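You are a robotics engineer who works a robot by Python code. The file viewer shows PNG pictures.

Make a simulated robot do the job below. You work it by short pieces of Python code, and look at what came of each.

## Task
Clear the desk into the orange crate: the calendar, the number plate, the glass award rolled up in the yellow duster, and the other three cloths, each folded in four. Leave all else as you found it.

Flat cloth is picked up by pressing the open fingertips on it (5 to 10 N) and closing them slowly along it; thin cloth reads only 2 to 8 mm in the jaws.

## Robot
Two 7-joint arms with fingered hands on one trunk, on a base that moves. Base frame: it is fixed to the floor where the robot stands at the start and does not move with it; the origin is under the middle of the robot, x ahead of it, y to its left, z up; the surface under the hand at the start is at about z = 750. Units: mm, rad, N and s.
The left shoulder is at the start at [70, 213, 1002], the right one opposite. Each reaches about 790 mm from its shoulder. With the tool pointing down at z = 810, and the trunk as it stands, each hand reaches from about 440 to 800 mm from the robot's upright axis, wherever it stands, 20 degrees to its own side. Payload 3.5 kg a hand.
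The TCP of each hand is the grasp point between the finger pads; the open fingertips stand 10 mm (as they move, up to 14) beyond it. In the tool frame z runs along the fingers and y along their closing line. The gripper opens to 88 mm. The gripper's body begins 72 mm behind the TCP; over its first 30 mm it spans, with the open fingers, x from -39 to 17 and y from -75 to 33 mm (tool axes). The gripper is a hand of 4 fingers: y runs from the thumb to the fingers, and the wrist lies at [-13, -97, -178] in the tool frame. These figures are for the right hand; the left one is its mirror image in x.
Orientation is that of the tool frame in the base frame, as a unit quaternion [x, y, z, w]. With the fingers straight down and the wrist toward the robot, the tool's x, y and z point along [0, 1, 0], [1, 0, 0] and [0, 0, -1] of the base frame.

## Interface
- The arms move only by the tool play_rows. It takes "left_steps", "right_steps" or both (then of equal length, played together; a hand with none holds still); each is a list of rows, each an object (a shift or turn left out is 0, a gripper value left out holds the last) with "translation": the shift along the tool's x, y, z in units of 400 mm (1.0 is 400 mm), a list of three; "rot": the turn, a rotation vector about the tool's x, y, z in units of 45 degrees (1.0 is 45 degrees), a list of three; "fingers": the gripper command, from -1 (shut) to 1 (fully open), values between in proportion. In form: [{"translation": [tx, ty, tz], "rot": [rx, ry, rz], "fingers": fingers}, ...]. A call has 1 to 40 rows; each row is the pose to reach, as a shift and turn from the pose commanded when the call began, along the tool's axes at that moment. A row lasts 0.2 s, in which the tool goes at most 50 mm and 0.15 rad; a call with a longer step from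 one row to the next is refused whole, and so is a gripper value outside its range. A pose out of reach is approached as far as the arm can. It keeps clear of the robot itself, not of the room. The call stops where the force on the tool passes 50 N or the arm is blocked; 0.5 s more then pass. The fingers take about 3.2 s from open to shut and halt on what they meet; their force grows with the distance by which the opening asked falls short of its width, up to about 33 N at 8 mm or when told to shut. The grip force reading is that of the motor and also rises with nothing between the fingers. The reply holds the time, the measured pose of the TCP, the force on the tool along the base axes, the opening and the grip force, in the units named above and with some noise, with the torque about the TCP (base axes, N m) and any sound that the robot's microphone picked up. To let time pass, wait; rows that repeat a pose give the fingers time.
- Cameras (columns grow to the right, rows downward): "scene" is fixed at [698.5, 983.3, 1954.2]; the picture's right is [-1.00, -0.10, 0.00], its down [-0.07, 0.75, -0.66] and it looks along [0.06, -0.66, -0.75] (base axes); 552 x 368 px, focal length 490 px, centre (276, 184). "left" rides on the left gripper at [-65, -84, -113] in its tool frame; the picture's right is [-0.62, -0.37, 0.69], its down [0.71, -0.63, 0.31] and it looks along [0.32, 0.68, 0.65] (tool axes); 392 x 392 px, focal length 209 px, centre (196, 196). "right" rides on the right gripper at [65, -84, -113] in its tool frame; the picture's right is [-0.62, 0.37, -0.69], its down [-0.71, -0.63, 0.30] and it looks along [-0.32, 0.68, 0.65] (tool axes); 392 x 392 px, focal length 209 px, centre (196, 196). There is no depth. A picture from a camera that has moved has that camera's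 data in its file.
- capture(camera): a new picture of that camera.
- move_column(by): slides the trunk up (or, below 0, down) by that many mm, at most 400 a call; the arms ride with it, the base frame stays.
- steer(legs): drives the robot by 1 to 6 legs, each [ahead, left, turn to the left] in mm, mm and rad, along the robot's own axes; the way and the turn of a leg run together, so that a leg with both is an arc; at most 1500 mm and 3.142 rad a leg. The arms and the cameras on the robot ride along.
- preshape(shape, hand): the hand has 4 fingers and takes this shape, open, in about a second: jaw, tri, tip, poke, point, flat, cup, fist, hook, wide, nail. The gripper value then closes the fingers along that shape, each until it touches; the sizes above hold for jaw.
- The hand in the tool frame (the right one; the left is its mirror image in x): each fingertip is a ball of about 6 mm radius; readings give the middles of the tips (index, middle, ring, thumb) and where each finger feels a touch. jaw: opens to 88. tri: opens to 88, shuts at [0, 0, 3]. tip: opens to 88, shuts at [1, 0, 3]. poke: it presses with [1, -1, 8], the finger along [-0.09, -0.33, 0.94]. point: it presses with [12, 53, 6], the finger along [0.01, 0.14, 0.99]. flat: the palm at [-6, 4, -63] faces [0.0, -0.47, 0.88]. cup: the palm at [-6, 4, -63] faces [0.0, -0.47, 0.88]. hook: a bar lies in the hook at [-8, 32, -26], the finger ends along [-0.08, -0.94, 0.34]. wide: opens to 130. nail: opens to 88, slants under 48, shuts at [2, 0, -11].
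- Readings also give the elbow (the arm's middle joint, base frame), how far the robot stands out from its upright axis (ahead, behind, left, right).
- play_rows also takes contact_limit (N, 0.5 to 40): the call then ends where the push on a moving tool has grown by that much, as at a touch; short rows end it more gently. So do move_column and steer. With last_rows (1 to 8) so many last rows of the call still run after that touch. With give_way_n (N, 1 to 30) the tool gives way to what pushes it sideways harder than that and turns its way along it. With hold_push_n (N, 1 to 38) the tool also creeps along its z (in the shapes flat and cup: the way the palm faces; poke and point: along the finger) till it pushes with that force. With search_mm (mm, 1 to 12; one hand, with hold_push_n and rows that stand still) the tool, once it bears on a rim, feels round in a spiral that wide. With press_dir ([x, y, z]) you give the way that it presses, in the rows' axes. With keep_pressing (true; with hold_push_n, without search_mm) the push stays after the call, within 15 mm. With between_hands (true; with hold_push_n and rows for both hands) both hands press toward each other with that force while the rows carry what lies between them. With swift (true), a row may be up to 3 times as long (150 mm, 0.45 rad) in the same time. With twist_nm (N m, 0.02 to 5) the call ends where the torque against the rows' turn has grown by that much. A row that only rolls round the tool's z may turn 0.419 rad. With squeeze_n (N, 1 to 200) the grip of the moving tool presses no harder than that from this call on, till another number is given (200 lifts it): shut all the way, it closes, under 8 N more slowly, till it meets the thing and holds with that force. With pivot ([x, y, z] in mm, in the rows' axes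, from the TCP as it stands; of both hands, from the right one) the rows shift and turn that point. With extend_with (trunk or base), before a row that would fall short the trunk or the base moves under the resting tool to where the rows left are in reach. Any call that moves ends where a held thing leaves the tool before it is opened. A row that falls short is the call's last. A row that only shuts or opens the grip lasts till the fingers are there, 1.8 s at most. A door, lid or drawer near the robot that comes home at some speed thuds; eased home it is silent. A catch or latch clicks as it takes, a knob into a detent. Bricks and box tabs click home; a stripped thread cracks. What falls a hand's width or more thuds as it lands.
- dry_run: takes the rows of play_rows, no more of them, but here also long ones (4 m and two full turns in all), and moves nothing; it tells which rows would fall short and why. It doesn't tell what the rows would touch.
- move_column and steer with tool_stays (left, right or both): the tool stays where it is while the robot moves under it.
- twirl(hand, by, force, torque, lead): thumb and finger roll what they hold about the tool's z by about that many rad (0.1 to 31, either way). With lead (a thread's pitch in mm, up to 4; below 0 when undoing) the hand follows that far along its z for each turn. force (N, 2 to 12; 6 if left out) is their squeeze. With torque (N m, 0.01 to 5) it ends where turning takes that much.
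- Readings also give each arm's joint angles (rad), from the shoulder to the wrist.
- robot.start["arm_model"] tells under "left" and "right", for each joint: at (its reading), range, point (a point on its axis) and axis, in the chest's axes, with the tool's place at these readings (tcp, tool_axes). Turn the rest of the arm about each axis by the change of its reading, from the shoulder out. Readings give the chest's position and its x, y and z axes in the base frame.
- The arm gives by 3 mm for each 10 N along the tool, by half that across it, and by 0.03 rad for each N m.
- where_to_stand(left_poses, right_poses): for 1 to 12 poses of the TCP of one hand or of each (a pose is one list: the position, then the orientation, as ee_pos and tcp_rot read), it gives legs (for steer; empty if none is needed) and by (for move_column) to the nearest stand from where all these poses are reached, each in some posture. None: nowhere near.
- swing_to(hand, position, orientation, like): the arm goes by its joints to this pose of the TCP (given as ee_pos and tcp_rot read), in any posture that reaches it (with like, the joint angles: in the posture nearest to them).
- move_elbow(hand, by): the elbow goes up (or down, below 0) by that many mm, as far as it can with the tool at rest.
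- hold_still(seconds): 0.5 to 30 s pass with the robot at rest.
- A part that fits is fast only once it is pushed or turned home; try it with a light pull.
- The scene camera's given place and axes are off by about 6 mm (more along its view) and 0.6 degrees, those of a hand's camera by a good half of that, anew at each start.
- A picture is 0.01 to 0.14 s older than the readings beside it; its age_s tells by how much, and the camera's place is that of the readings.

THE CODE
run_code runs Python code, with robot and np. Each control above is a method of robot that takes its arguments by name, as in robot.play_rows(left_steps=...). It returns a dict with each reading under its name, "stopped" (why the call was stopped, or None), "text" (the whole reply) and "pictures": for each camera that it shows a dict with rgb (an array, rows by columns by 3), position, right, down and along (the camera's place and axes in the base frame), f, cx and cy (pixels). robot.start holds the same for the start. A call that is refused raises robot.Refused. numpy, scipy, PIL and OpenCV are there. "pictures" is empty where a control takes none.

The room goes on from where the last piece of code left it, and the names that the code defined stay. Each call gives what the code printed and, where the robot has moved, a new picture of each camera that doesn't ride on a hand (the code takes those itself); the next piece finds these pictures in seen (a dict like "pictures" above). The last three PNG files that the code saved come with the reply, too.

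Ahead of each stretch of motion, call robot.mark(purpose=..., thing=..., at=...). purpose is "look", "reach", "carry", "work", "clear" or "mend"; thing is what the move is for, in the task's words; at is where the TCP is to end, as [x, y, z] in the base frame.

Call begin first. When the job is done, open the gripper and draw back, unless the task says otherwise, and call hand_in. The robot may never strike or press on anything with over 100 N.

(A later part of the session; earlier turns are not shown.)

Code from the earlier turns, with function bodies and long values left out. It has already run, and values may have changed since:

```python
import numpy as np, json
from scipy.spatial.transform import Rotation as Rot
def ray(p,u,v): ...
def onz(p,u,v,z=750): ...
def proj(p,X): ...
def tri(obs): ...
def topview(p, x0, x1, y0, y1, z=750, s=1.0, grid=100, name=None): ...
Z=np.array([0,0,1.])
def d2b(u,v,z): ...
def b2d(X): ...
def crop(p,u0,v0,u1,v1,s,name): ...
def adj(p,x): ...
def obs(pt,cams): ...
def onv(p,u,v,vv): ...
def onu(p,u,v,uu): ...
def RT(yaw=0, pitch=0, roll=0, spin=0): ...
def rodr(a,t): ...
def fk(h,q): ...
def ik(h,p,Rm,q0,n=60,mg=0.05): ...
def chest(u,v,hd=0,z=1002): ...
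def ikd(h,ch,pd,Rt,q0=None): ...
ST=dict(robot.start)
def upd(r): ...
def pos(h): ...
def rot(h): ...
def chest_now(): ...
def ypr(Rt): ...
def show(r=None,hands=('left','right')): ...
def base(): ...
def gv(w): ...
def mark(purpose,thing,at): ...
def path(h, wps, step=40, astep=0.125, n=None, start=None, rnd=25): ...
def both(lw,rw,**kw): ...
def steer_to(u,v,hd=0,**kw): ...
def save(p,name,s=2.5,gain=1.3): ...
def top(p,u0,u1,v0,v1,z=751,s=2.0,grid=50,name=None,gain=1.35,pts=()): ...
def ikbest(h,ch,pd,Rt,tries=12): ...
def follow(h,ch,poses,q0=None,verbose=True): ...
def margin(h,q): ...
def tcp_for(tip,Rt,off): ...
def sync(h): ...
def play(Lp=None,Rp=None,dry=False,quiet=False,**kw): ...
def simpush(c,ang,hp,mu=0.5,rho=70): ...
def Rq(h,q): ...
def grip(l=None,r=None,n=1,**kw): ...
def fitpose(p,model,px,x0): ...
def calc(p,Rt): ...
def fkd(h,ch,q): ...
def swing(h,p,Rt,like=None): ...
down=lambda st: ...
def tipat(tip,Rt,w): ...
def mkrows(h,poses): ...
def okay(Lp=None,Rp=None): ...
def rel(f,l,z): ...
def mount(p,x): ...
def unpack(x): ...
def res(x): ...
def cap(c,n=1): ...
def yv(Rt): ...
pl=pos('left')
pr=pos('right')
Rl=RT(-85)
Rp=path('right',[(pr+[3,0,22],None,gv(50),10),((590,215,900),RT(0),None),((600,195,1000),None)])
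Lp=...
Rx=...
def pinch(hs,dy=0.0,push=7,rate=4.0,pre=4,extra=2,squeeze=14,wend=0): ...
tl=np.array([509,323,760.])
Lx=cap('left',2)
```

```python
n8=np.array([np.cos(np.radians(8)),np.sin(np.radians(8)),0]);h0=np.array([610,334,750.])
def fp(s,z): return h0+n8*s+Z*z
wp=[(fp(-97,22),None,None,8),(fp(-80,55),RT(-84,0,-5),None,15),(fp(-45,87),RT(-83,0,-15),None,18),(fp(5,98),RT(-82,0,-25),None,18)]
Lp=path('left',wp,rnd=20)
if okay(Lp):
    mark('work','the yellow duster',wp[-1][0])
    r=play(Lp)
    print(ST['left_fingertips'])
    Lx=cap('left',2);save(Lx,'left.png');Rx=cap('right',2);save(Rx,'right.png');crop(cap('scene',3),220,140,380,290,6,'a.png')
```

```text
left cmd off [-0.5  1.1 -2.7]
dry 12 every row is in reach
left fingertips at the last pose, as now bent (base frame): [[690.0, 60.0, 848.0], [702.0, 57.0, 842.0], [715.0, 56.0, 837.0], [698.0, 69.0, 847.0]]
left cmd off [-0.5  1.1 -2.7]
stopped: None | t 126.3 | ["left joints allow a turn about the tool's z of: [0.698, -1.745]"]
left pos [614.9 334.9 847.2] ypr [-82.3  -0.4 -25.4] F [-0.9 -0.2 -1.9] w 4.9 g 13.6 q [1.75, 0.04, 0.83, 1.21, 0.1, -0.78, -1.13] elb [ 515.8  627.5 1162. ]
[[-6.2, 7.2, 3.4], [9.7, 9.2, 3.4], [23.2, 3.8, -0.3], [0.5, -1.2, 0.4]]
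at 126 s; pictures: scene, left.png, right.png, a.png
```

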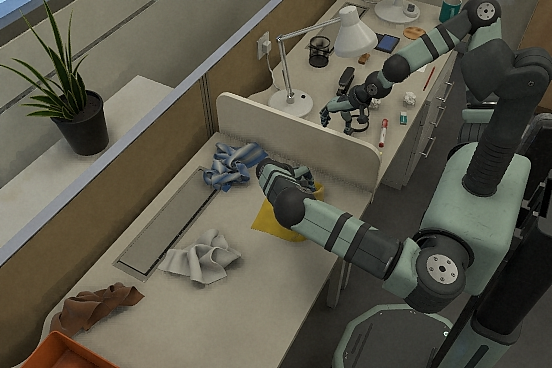

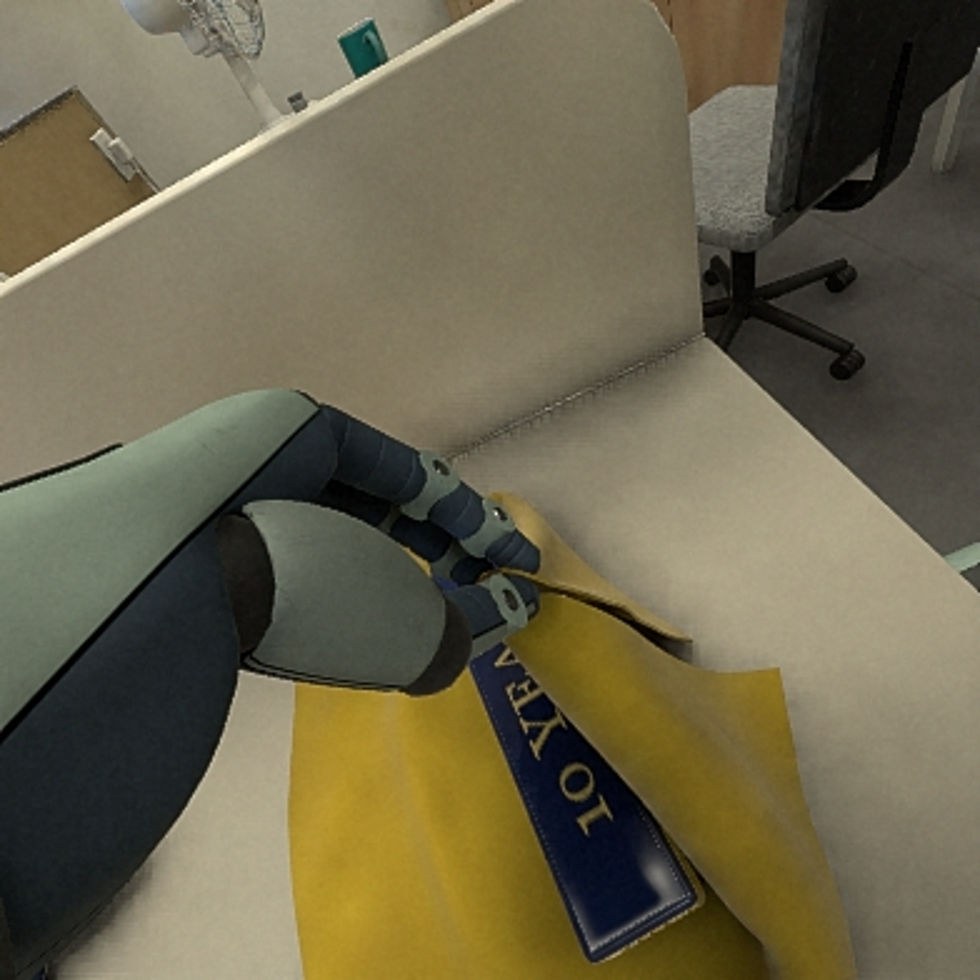

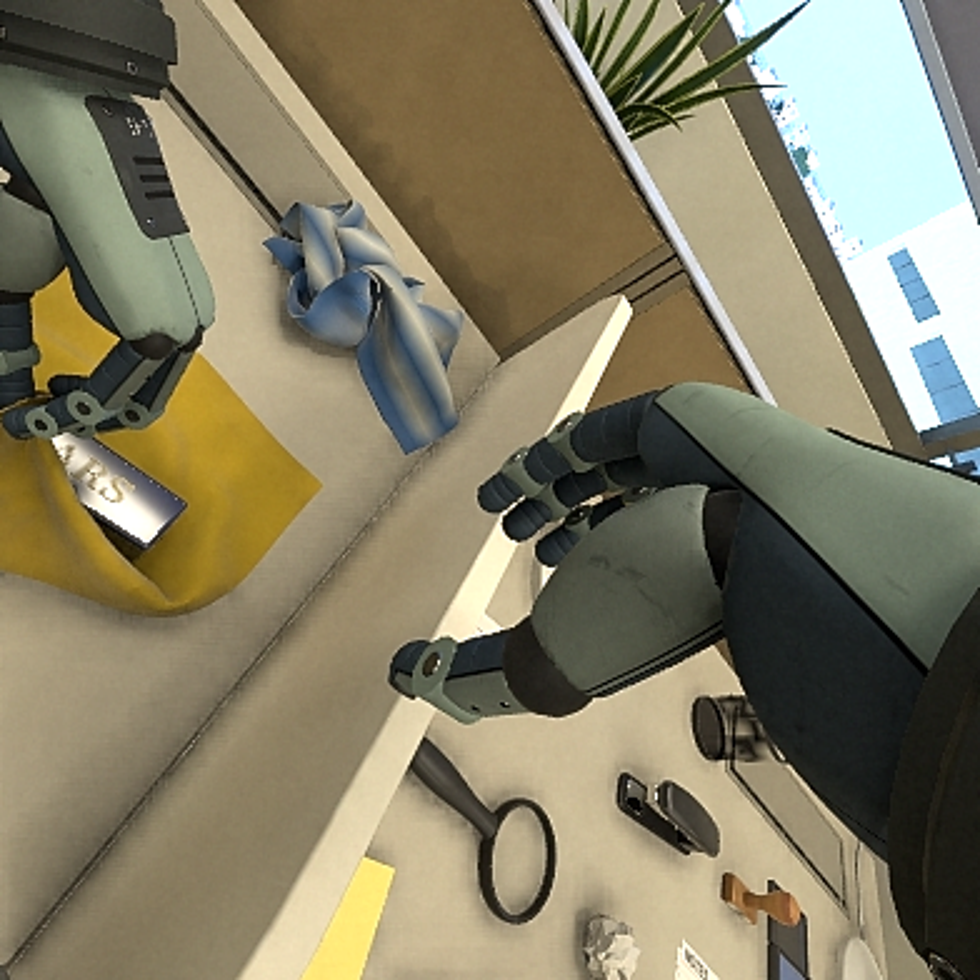

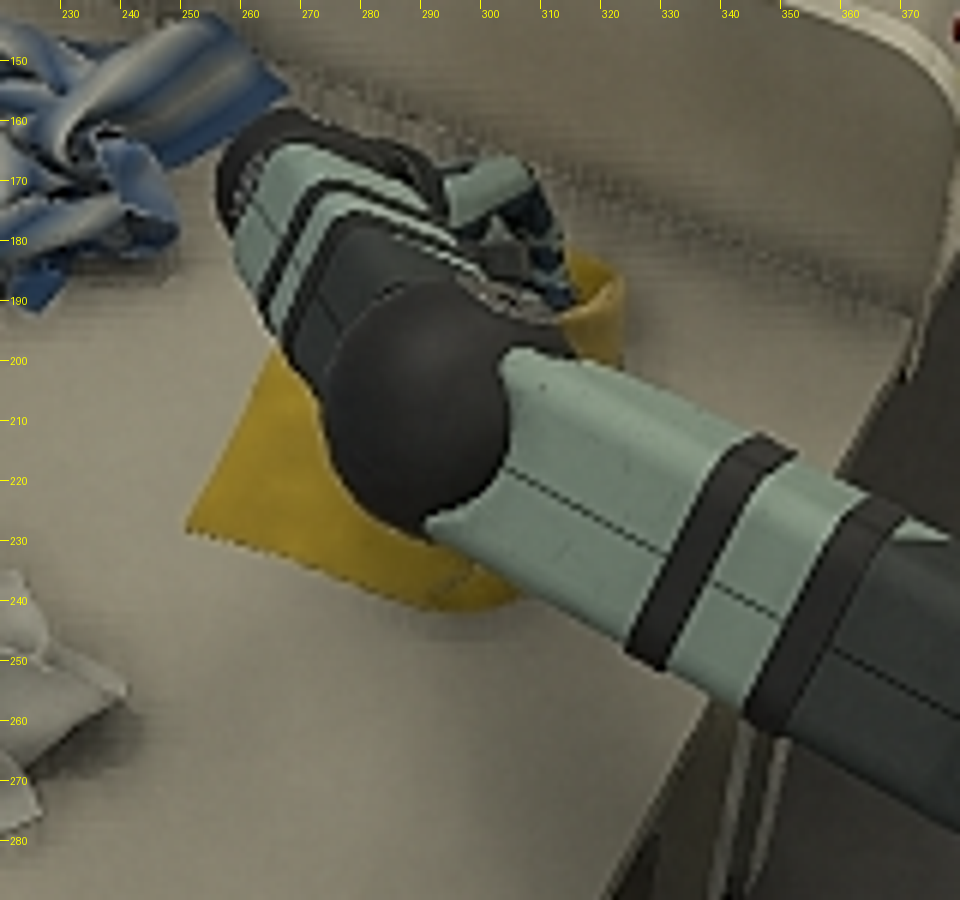

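```python
for z in (750,760): print(z,b2d(onz(Lx,779/2.5,668/2.5,z)),b2d(onz(Lx,692/2.5,643/2.5,z)))
top(Lx,460,800,150,520,z=751,name='a.png',s=2.5);top(Rx,460,800,150,520,z=751,name='b.png',s=2.5);crop(Lx,170,180,360,392,5,'c.png')
print([b2d(onz(Lx,u/2.5,v/2.5,786)) for u,v in ((594,960),(701,905))],[b2d(onz(Rx,u/2.5,v/2.5,786)) for u,v in ((187,504),(146,548))])
```

```text
750 [541.8 354.1 750. ] [565.5 332.7 750. ]
760 [544.1 356.7 760. ] [566.7 336.2 760. ]
[array([636. , 412.9, 786. ]), array([603.2, 410.1, 786. ])] [array([651.9, 264.8, 786. ]), array([619.2, 260.9, 786. ])]
at 126 s; pictures: a.png, b.png, c.png
```

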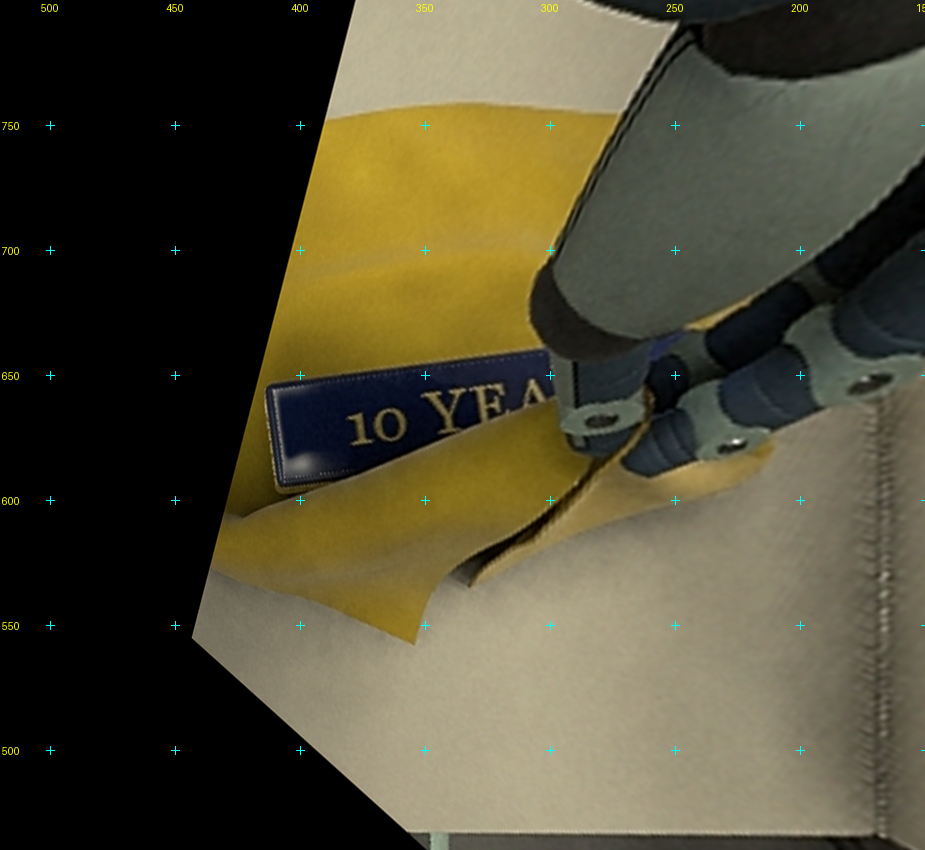

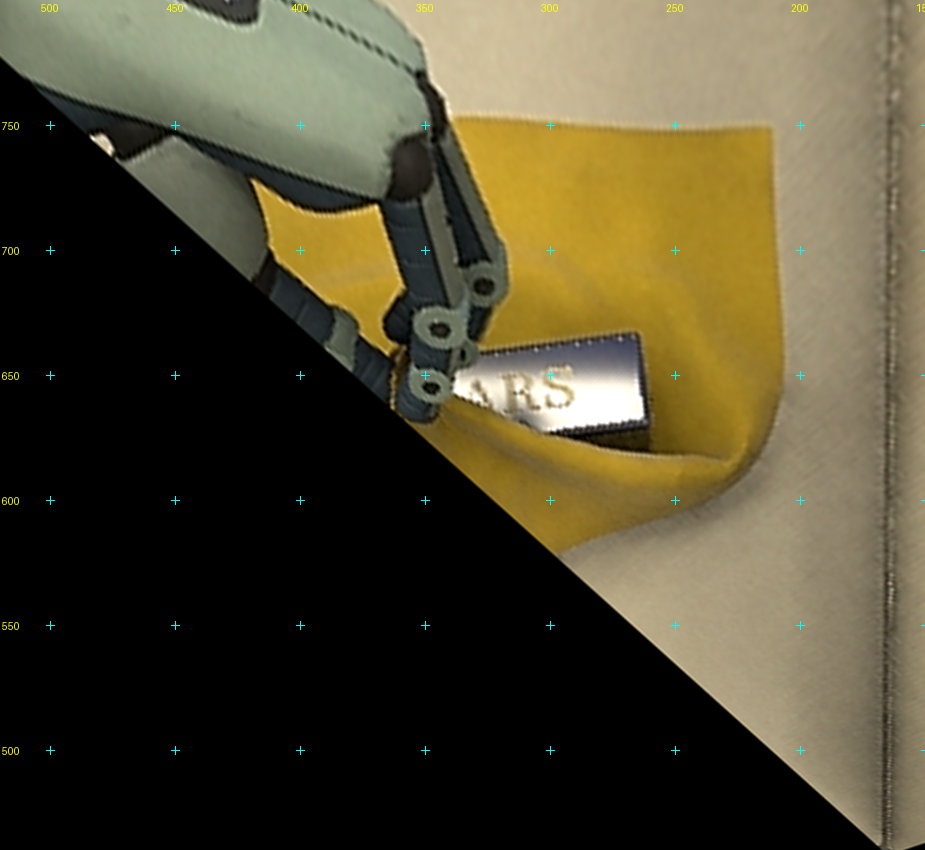

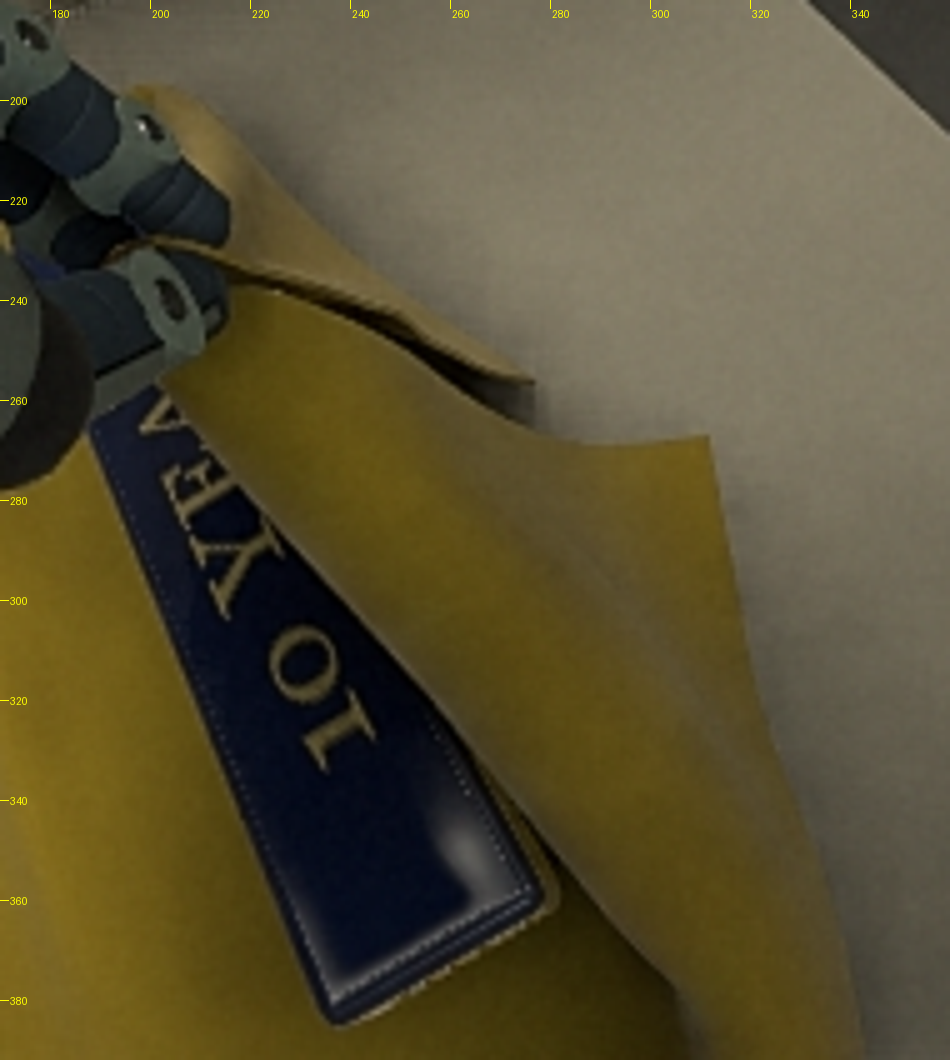

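```python
wp=[(fp(30,86),RT(-82,0,-24),None,14),(fp(50,62),RT(-82,0,-22),None,14),(fp(58,36),RT(-82,0,-20),None,12)]
Lp=path('left',wp,rnd=15)
if okay(Lp):
    mark('work','the yellow duster',wp[-1][0])
    r=play(Lp)
    Lx=cap('left',2);save(Lx,'left.png');Rx=cap('right',2);save(Rx,'right.png');top(Lx,460,800,150,520,z=751,name='a.png',s=2.5)
```

```text
dry 8 every row is in reach
left fingertips at the last pose, as now bent (base frame): [[740.0, 48.0, 786.0], [754.0, 43.0, 781.0], [769.0, 44.0, 779.0], [750.0, 54.0, 786.0]]
stopped: None | t 128.3 | ["left joints allow a turn about the tool's z of: [0.175, -1.745]"]
left pos [669.9 341.4 788.8] ypr [-81.7   0.4 -19.6] F [ 0.2 -0.1  4.9] w 5.0 g 14.2 q [1.55, -0.08, 0.74, 0.82, 0.03, -0.87, -1.23] elb [ 514.1  595.2 1102. ]
at 128 s; pictures: scene, left.png, right.png, a.png
```

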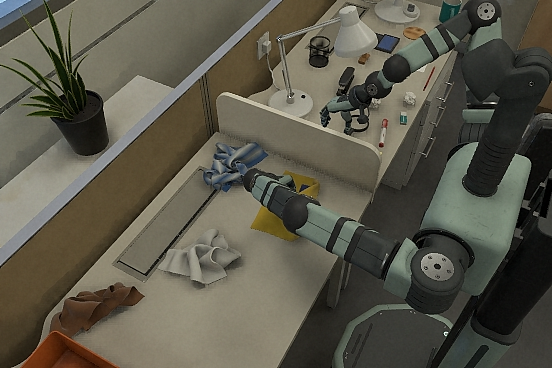

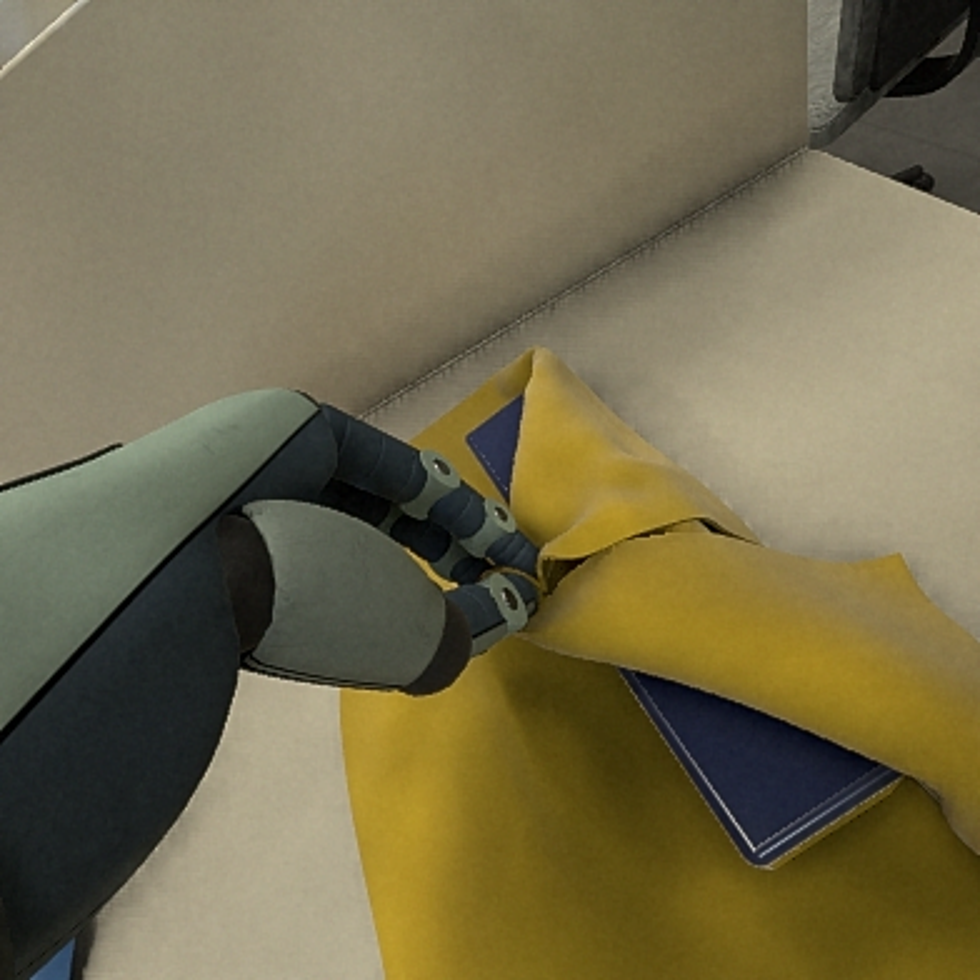

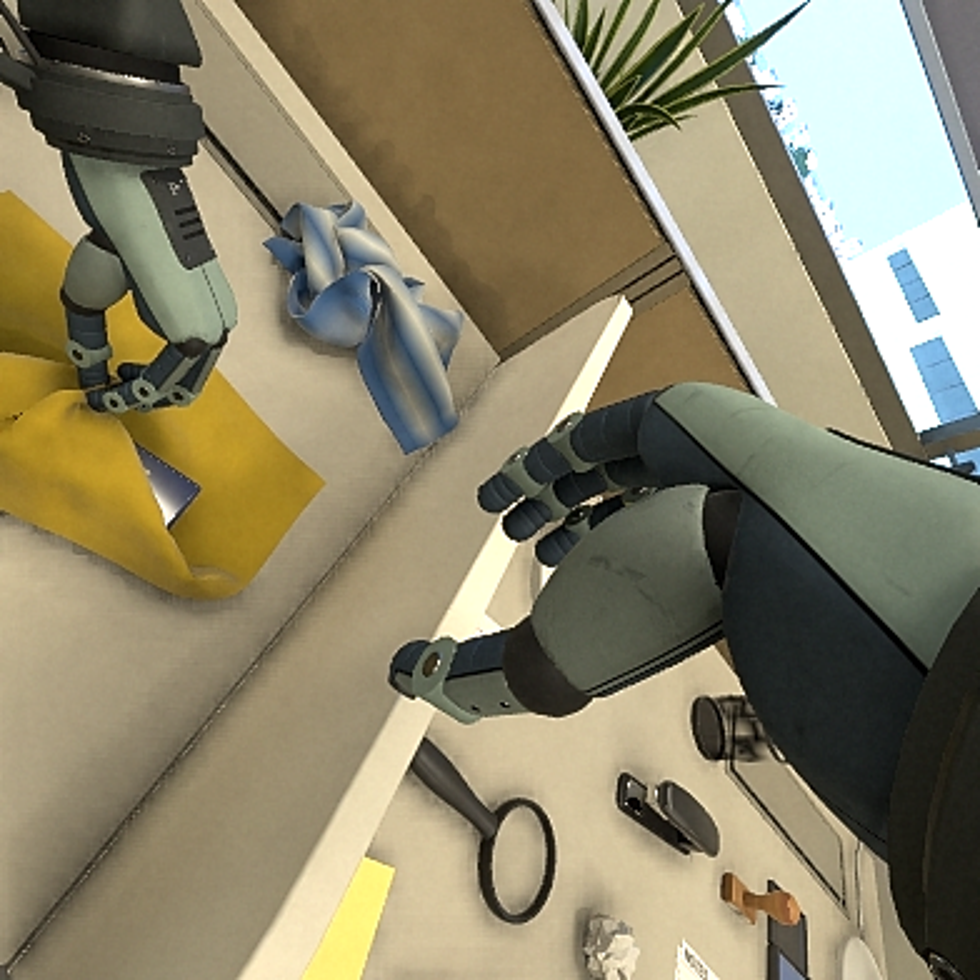

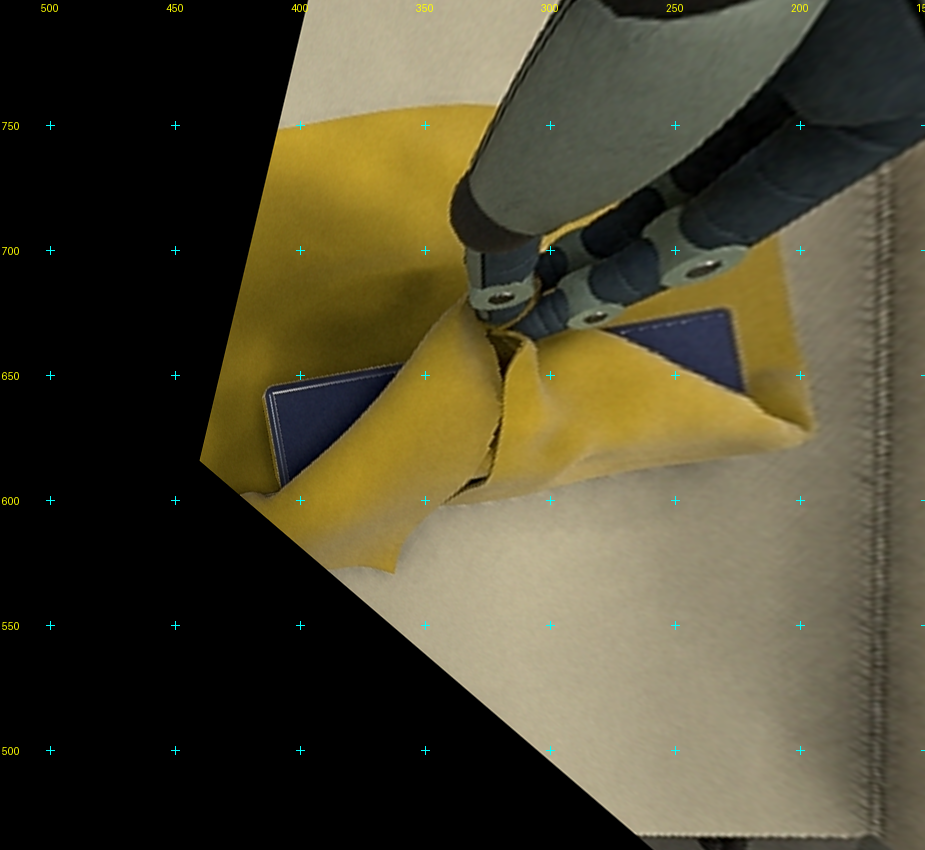

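```python
pl=pos('left');Rl=rot('left')
mark('clear','the yellow duster',(620,560,900))
r=play([(pl+[3,0,1],Rl,gv(26)),(pl+[5,0,2],Rl,None),(pl+[6,0,3],Rl,None),(pl+[7,0,4],Rl,None),(pl+[8,0,6],Rl,None)],quiet=True)
Lp=path('left',[(pl+[12,3,45],None,gv(60),15),((640,470,870),RT(-70,0,-5)),((600,590,900),RT(-55))])
Rp=path('right',[((605,260,960),RT(8,8),gv(70)),((622,331,850),RT(8,15))])
Rp=[(pos('right'),rot('right'),gv(70))]*4+Rp
if okay(Lp,Rp):
    mark('reach','the glass award in the duster',(622,331,850))
    r=play(Lp,Rp)
    Lx=cap('left',2);save(Lx,'left.png');Rx=cap('right',2);save(Rx,'right.png');top(Rx,520,800,150,520,z=786,name='a.png',s=2.5)
```

```text
left cmd off [-1.5  0.4 -2.2]
dry 11 every row is in reach
left fingertips at the last pose, as now bent (base frame): [[783.0, 289.0, 897.0], [796.0, 293.0, 898.0], [810.0, 293.0, 901.0], [780.0, 327.0, 898.0]]
right fingertips at the last pose, as now bent (base frame): [[734.0, 58.0, 855.0], [730.0, 44.0, 855.0], [725.0, 31.0, 858.0], [673.0, 69.0, 839.0]]
stopped: None | t 132.8 | ["left joints allow a turn about the tool's z of: [2.618, -4.712]", "right joints allow a turn about the tool's z of: [0.0, 0.0]"]
left pos [601.1 590.5 901.1] ypr [-55.4  -0.3  -0.3] F [ 0.1  0.  -0.5] w 62.2 g 0.1 q [2.37, 0.79, 0.46, 2.12, 0.26, -0.1, -1.33] elb [ 392.3  836.8 1264.9]
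right pos [623.  331.  849.4] ypr [ 7.5 14.7 -0.1] F [ 0.1  0.3 -0.1] w 69.7 g 0.1 q [2.08, 0.16, 0.62, 2.23, 0.74, 0.92, 0.17] elb [ 489.3  180.3 1252. ]
at 133 s; pictures: scene, left.png, right.png, a.png
```

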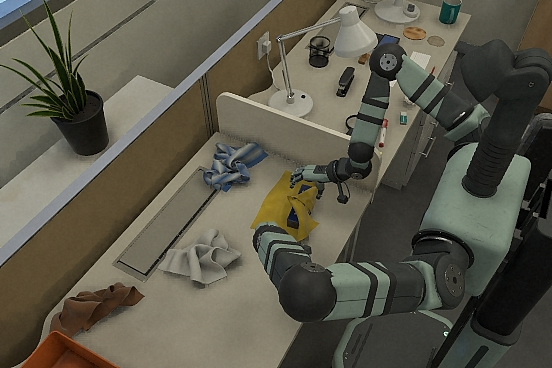

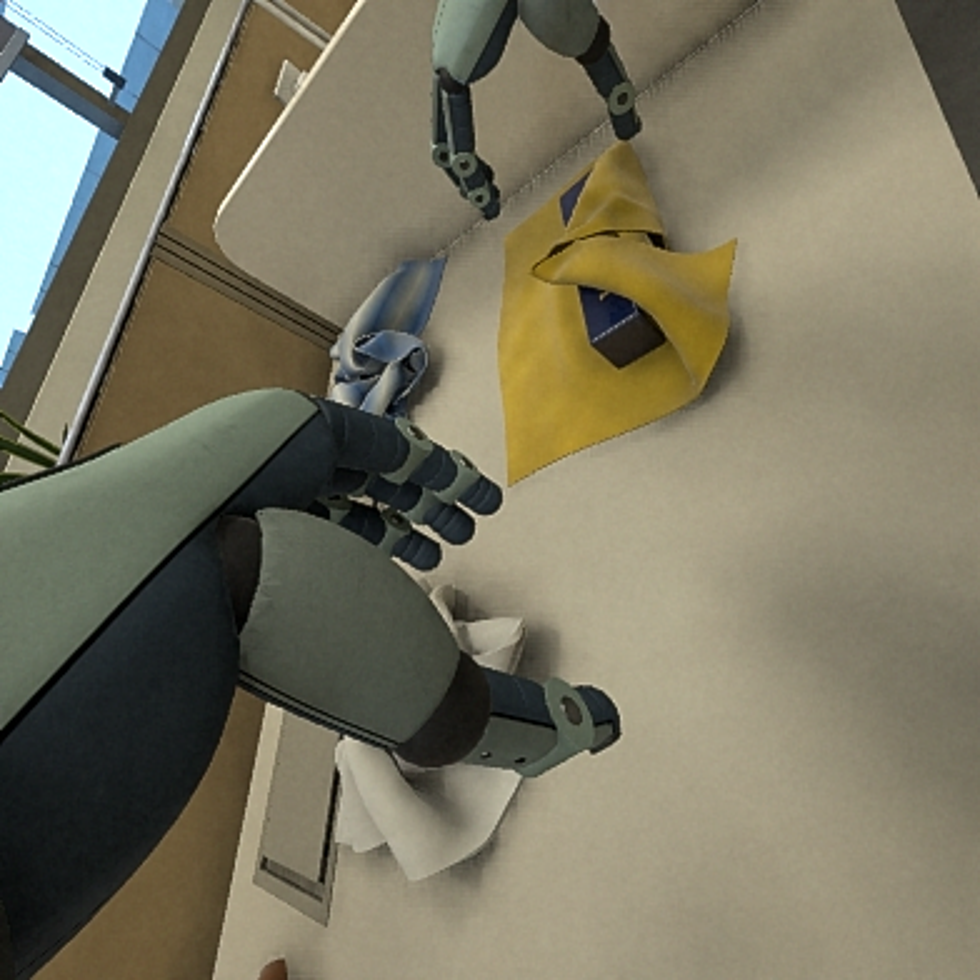

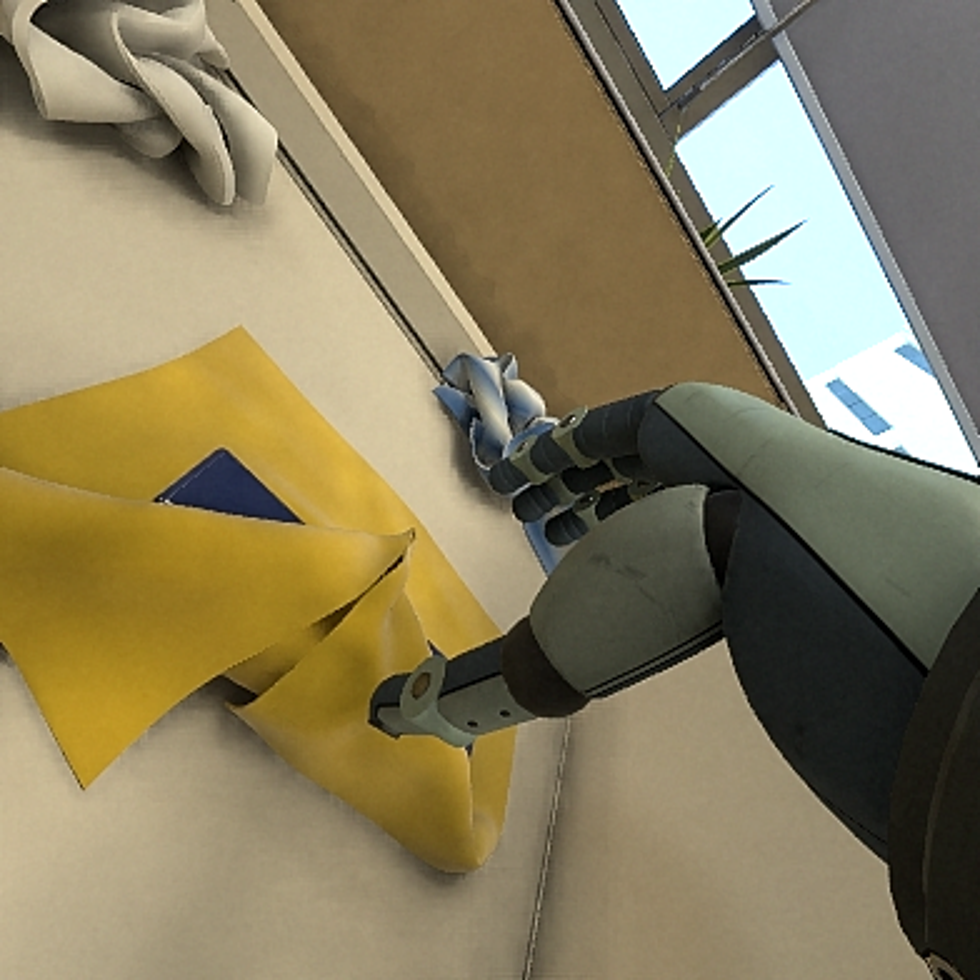

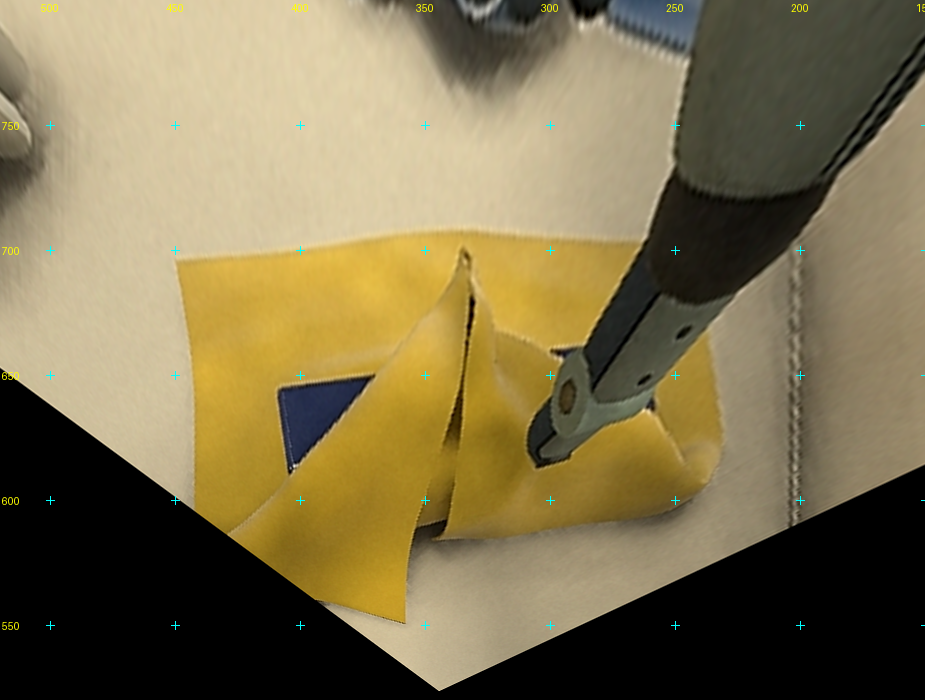

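```python
print(b2d(tri([(Rx,222/2.5,448/2.5),(Lx,590/2.5,342/2.5)])[0]),b2d(tri([(Rx,157/2.5,500/2.5),(Lx,638/2.5,313/2.5)])[0]))
print('bottom',b2d(onz(Lx,617/2.5,368/2.5,750)),b2d(onz(Lx,665/2.5,342/2.5,750)),'far right top',b2d(onz(Lx,561/2.5,197/2.5,785.5)),b2d(onz(Rx,302/2.5,522/2.5,785.5)),b2d(onz(Rx,430/2.5,642/2.5,785.5)))
for n,a,b in [('tip',(413,531),(532,273)),('corner L',(85,790),(738,238)),('corner R',(227,705),(668,245)),('FL',(240,325),(510,487))]:
    X,e=tri([(Rx,a[0]/2.5,a[1]/2.5),(Lx,b[0]/2.5,b[1]/2.5)]);print(n,b2d(X),e)
crop(Lx,190,45,310,205,7,'a.png')
```

```text
[644.6 409.2 784.1] [612.3 404.5 783.3]
bottom [645.  409.6 750. ] [611.  405.8 750. ] far right top [662.9 268.8 785.5] [650.  371.3 785.5] [660.6 298.3 785.5]
tip [681.4 339.1 797.6] [array([-1.2,  0.5]), array([-0.8, -0.3])]
corner L [562.  351.5 746.6] [array([-1.6,  1.3]), array([-0.8,  0.2])]
corner R [599.1 339.9 758.1] [array([-0.1,  0. ]), array([-0.,  0.])]
FL [743.2 467.9 745.8] [array([-1.7,  0.5]), array([-1.1, -0.4])]
at 133 s; pictures: a.png
```

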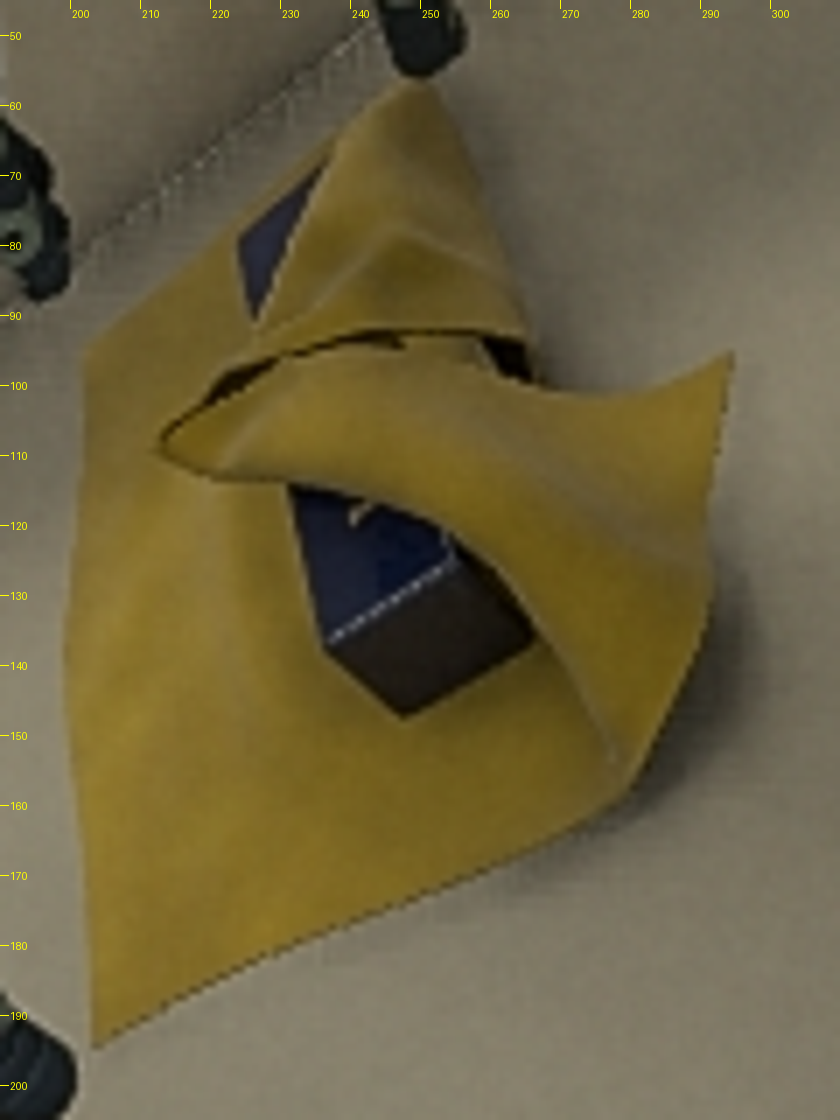

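```python
YA=7.2
def nvec(): return np.array([np.cos(np.radians(YA)),np.sin(np.radians(YA)),0])
piv=np.array([653.9,336.7,750.5])
def awp(piv,x,z,pit,phi=0,lift=0,back=0):
    # TCP pose for finger-middle point (x,z) in the award's frame, award tipped by phi about its far lower edge
    f=np.radians(phi);xx=x*np.cos(f)+z*np.sin(f);zz=-x*np.sin(f)+z*np.cos(f)
    Rt=RT(YA,pit-phi);return tcp_for(piv+nvec()*(xx-back)+Z*(zz+lift),Rt,(-2,0,3)),Rt
t,Rt=awp(piv,-17.5,19.5,15)
mark('work','the glass award in the duster',t)
r=play(Rp=path('right',[(t+[0,0,45],Rt,gv(57),15),(t,None,None,12)]))
save(cap('right'),'a.png')
if not r['stopped'] and np.linalg.norm(ST['right_force'])<6:
    r=grip(r=-1,n=2,squeeze_n=15)
save(cap('right'),'right.png');crop(cap('left',2),190,45,310,205,6,'b.png')
```

```text
stopped: None | t 134.8 | ["right joints allow a turn about the tool's z of: [0.0, 0.0]"]
right pos [636.  335.5 773.9] ypr [ 7.3 15.1 -0.1] F [0.3 0.2 0. ] w 56.6 g 0.1 q [1.86, 0.1, 0.52, 2.03, 0.52, 1.03, -0.0] elb [ 511.6  194.4 1186.8]
stopped: None | t 137.0 | ["right joints allow a turn about the tool's z of: [0.0, 0.0]"]
right pos [635.3 335.7 773.4] ypr [ 7.3 14.8 -0. ] F [0.6 0.1 0.5] w 31.6 g 15.2 q [1.85, 0.1, 0.52, 2.03, 0.52, 1.03, -0.0] elb [ 511.6  194.4 1186.8]
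[[4.8, 19.1, 3.7], [-10.6, 18.2, 4.0], [-23.4, 21.2, -0.7], [0.1, -31.1, 3.4]] [None, [-9.3, 13.7, 3.1], None, None] [0.01, 0.12, -0.03]
at 137 s; pictures: scene, a.png, right.png, b.png
```

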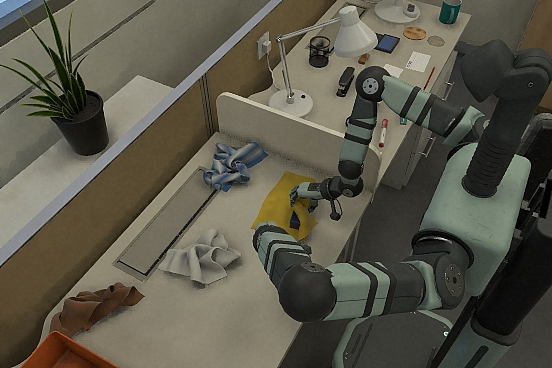

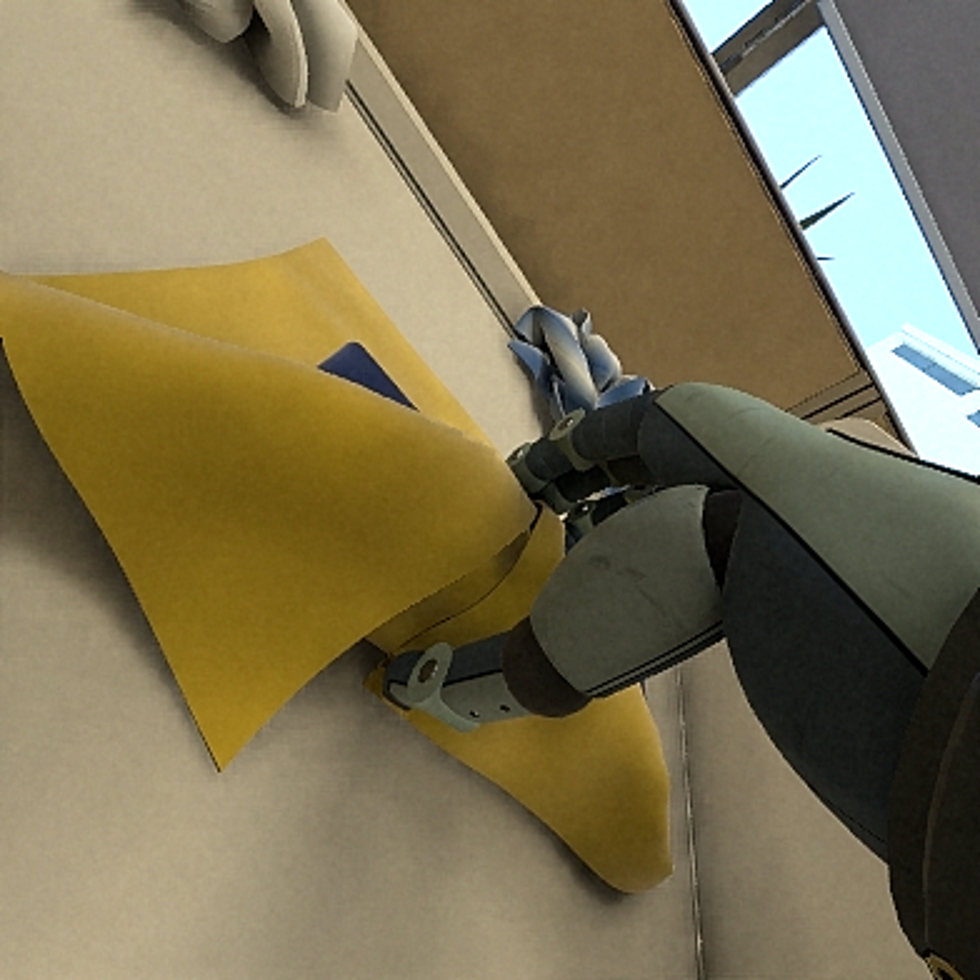

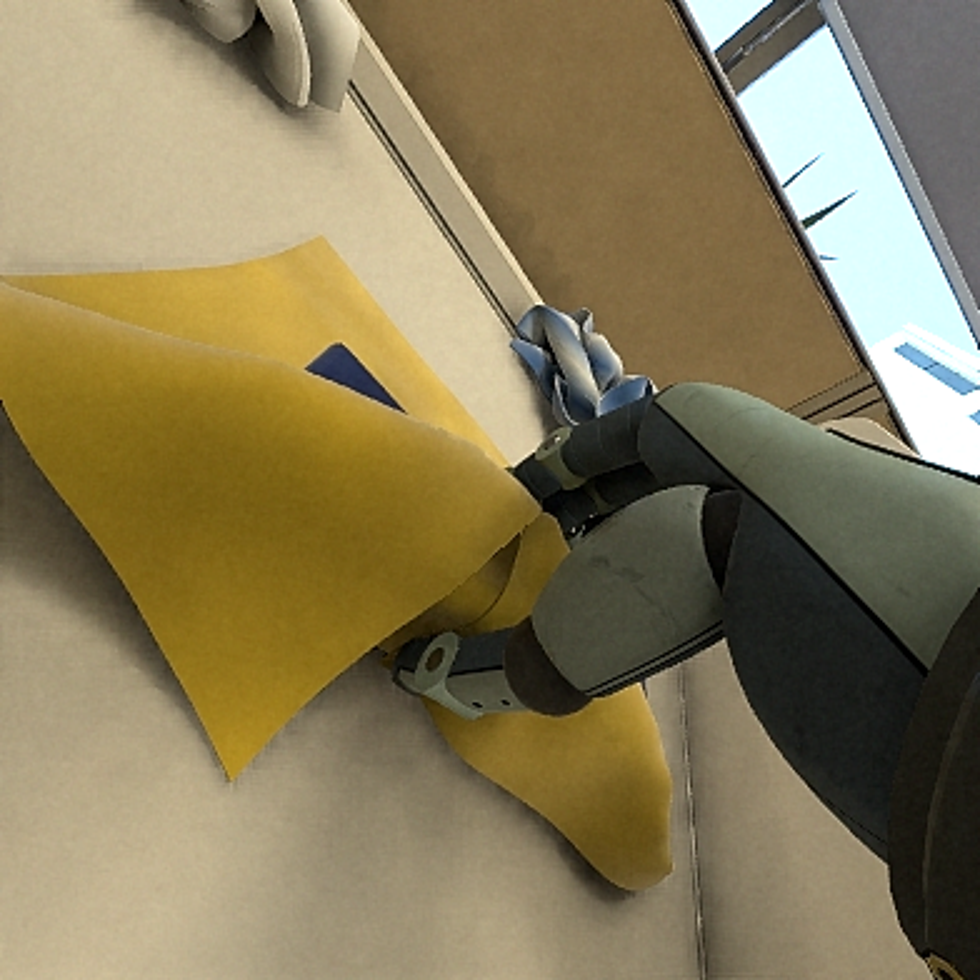

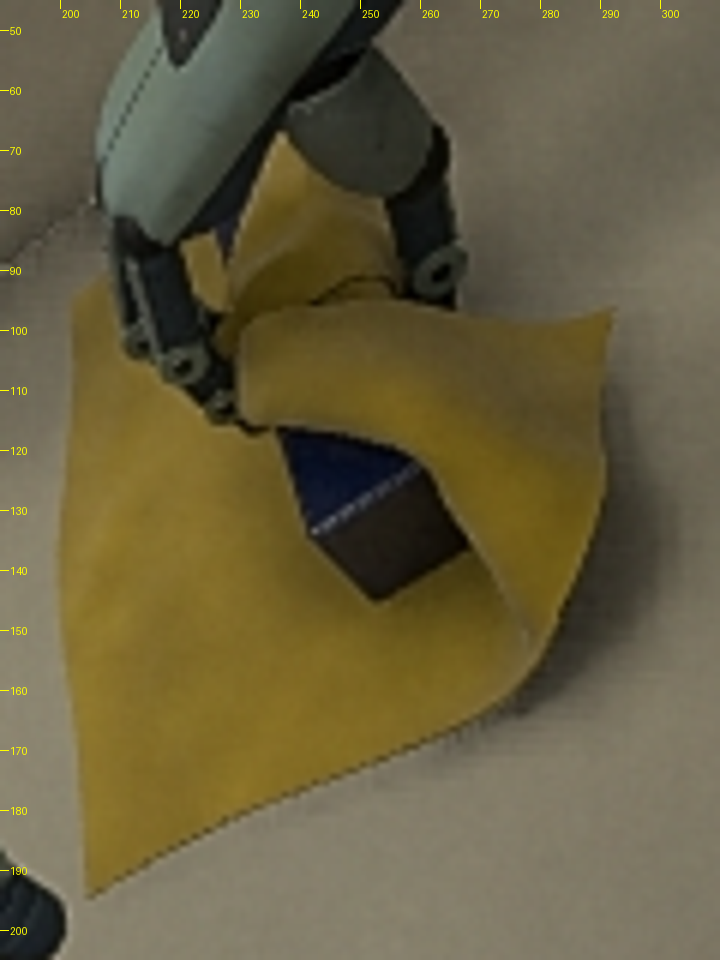

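```python
def tipmid(h):
    ft=np.array(ST[h+'_fingertips']);W=[b2d(np.array(ST[h+'_ee_pos'])+rot(h).apply(x)) for x in ft]
    return (W[0]+W[1])/2,W[3]
def tumble(h,ang=60,lift=5,back=0,n=11,gap=7.5):
    f,t=tipmid(h);nv=nvec();p0=pos(h);r0=rot(h)
    pv=f-nv*gap;pv[2]=750.5
    ax=np.cross(Z,nv);out=[]
    for s in (1-np.cos(np.linspace(0,np.pi,n+1)[1:]))/2*0.6+np.linspace(0,1,n+1)[1:]*0.4:
        Rd_=Rot.from_rotvec(ax*np.radians(ang*s));Rb=Rot.from_rotvec(d2b(*ax)*np.radians(ang*s))
        out.append((pv+Rd_.apply(p0-pv)+Z*lift*min(1,s*1.3)-nv*back*s,Rb*r0,None))
    return out,pv
Rp,pv=tumble('right');print(pv,Rp[-1][0],ypr(Rp[-1][1]))
if okay(None,Rp):
    mark('work','the glass award in the duster',Rp[-1][0])
    r=play(Rp=Rp);print(ST['right_fingertips'],tipmid('right'))
    save(cap('right'),'right.png');crop(cap('left',2),170,35,310,205,6,'b.png')
```

```text
[647.1 334.3 750.5] [660.7 338.9 776.9] [  7.4 -45.1   0.2]
dry 11 every row is in reach
right fingertips at the last pose, as now bent (base frame): [[753.0, 56.0, 761.0], [748.0, 42.0, 762.0], [750.0, 28.0, 763.0], [718.0, 61.0, 797.0]]
stopped: None | t 139.8 | ["right joints allow a turn about the tool's z of: [0.524, -1.047]"]
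right pos [662.  340.2 777.2] ypr [  7.1 -44.9  -0.3] F [ 0.4  0.6 -3.6] w 27.7 g 14.6 q [1.76, -0.1, 0.47, 1.02, 0.64, -0.8, -0.36] elb [ 513.3  254.8 1157.9]
[[4.8, 19.1, 3.7], [-9.9, 16.8, 4.3], [-22.5, 18.4, 0.0], [0.9, -30.0, 2.6]] (array([672.1, 338.9, 761.7]), array([639. , 338.2, 796.5]))
at 140 s; pictures: scene, right.png, b.png
```

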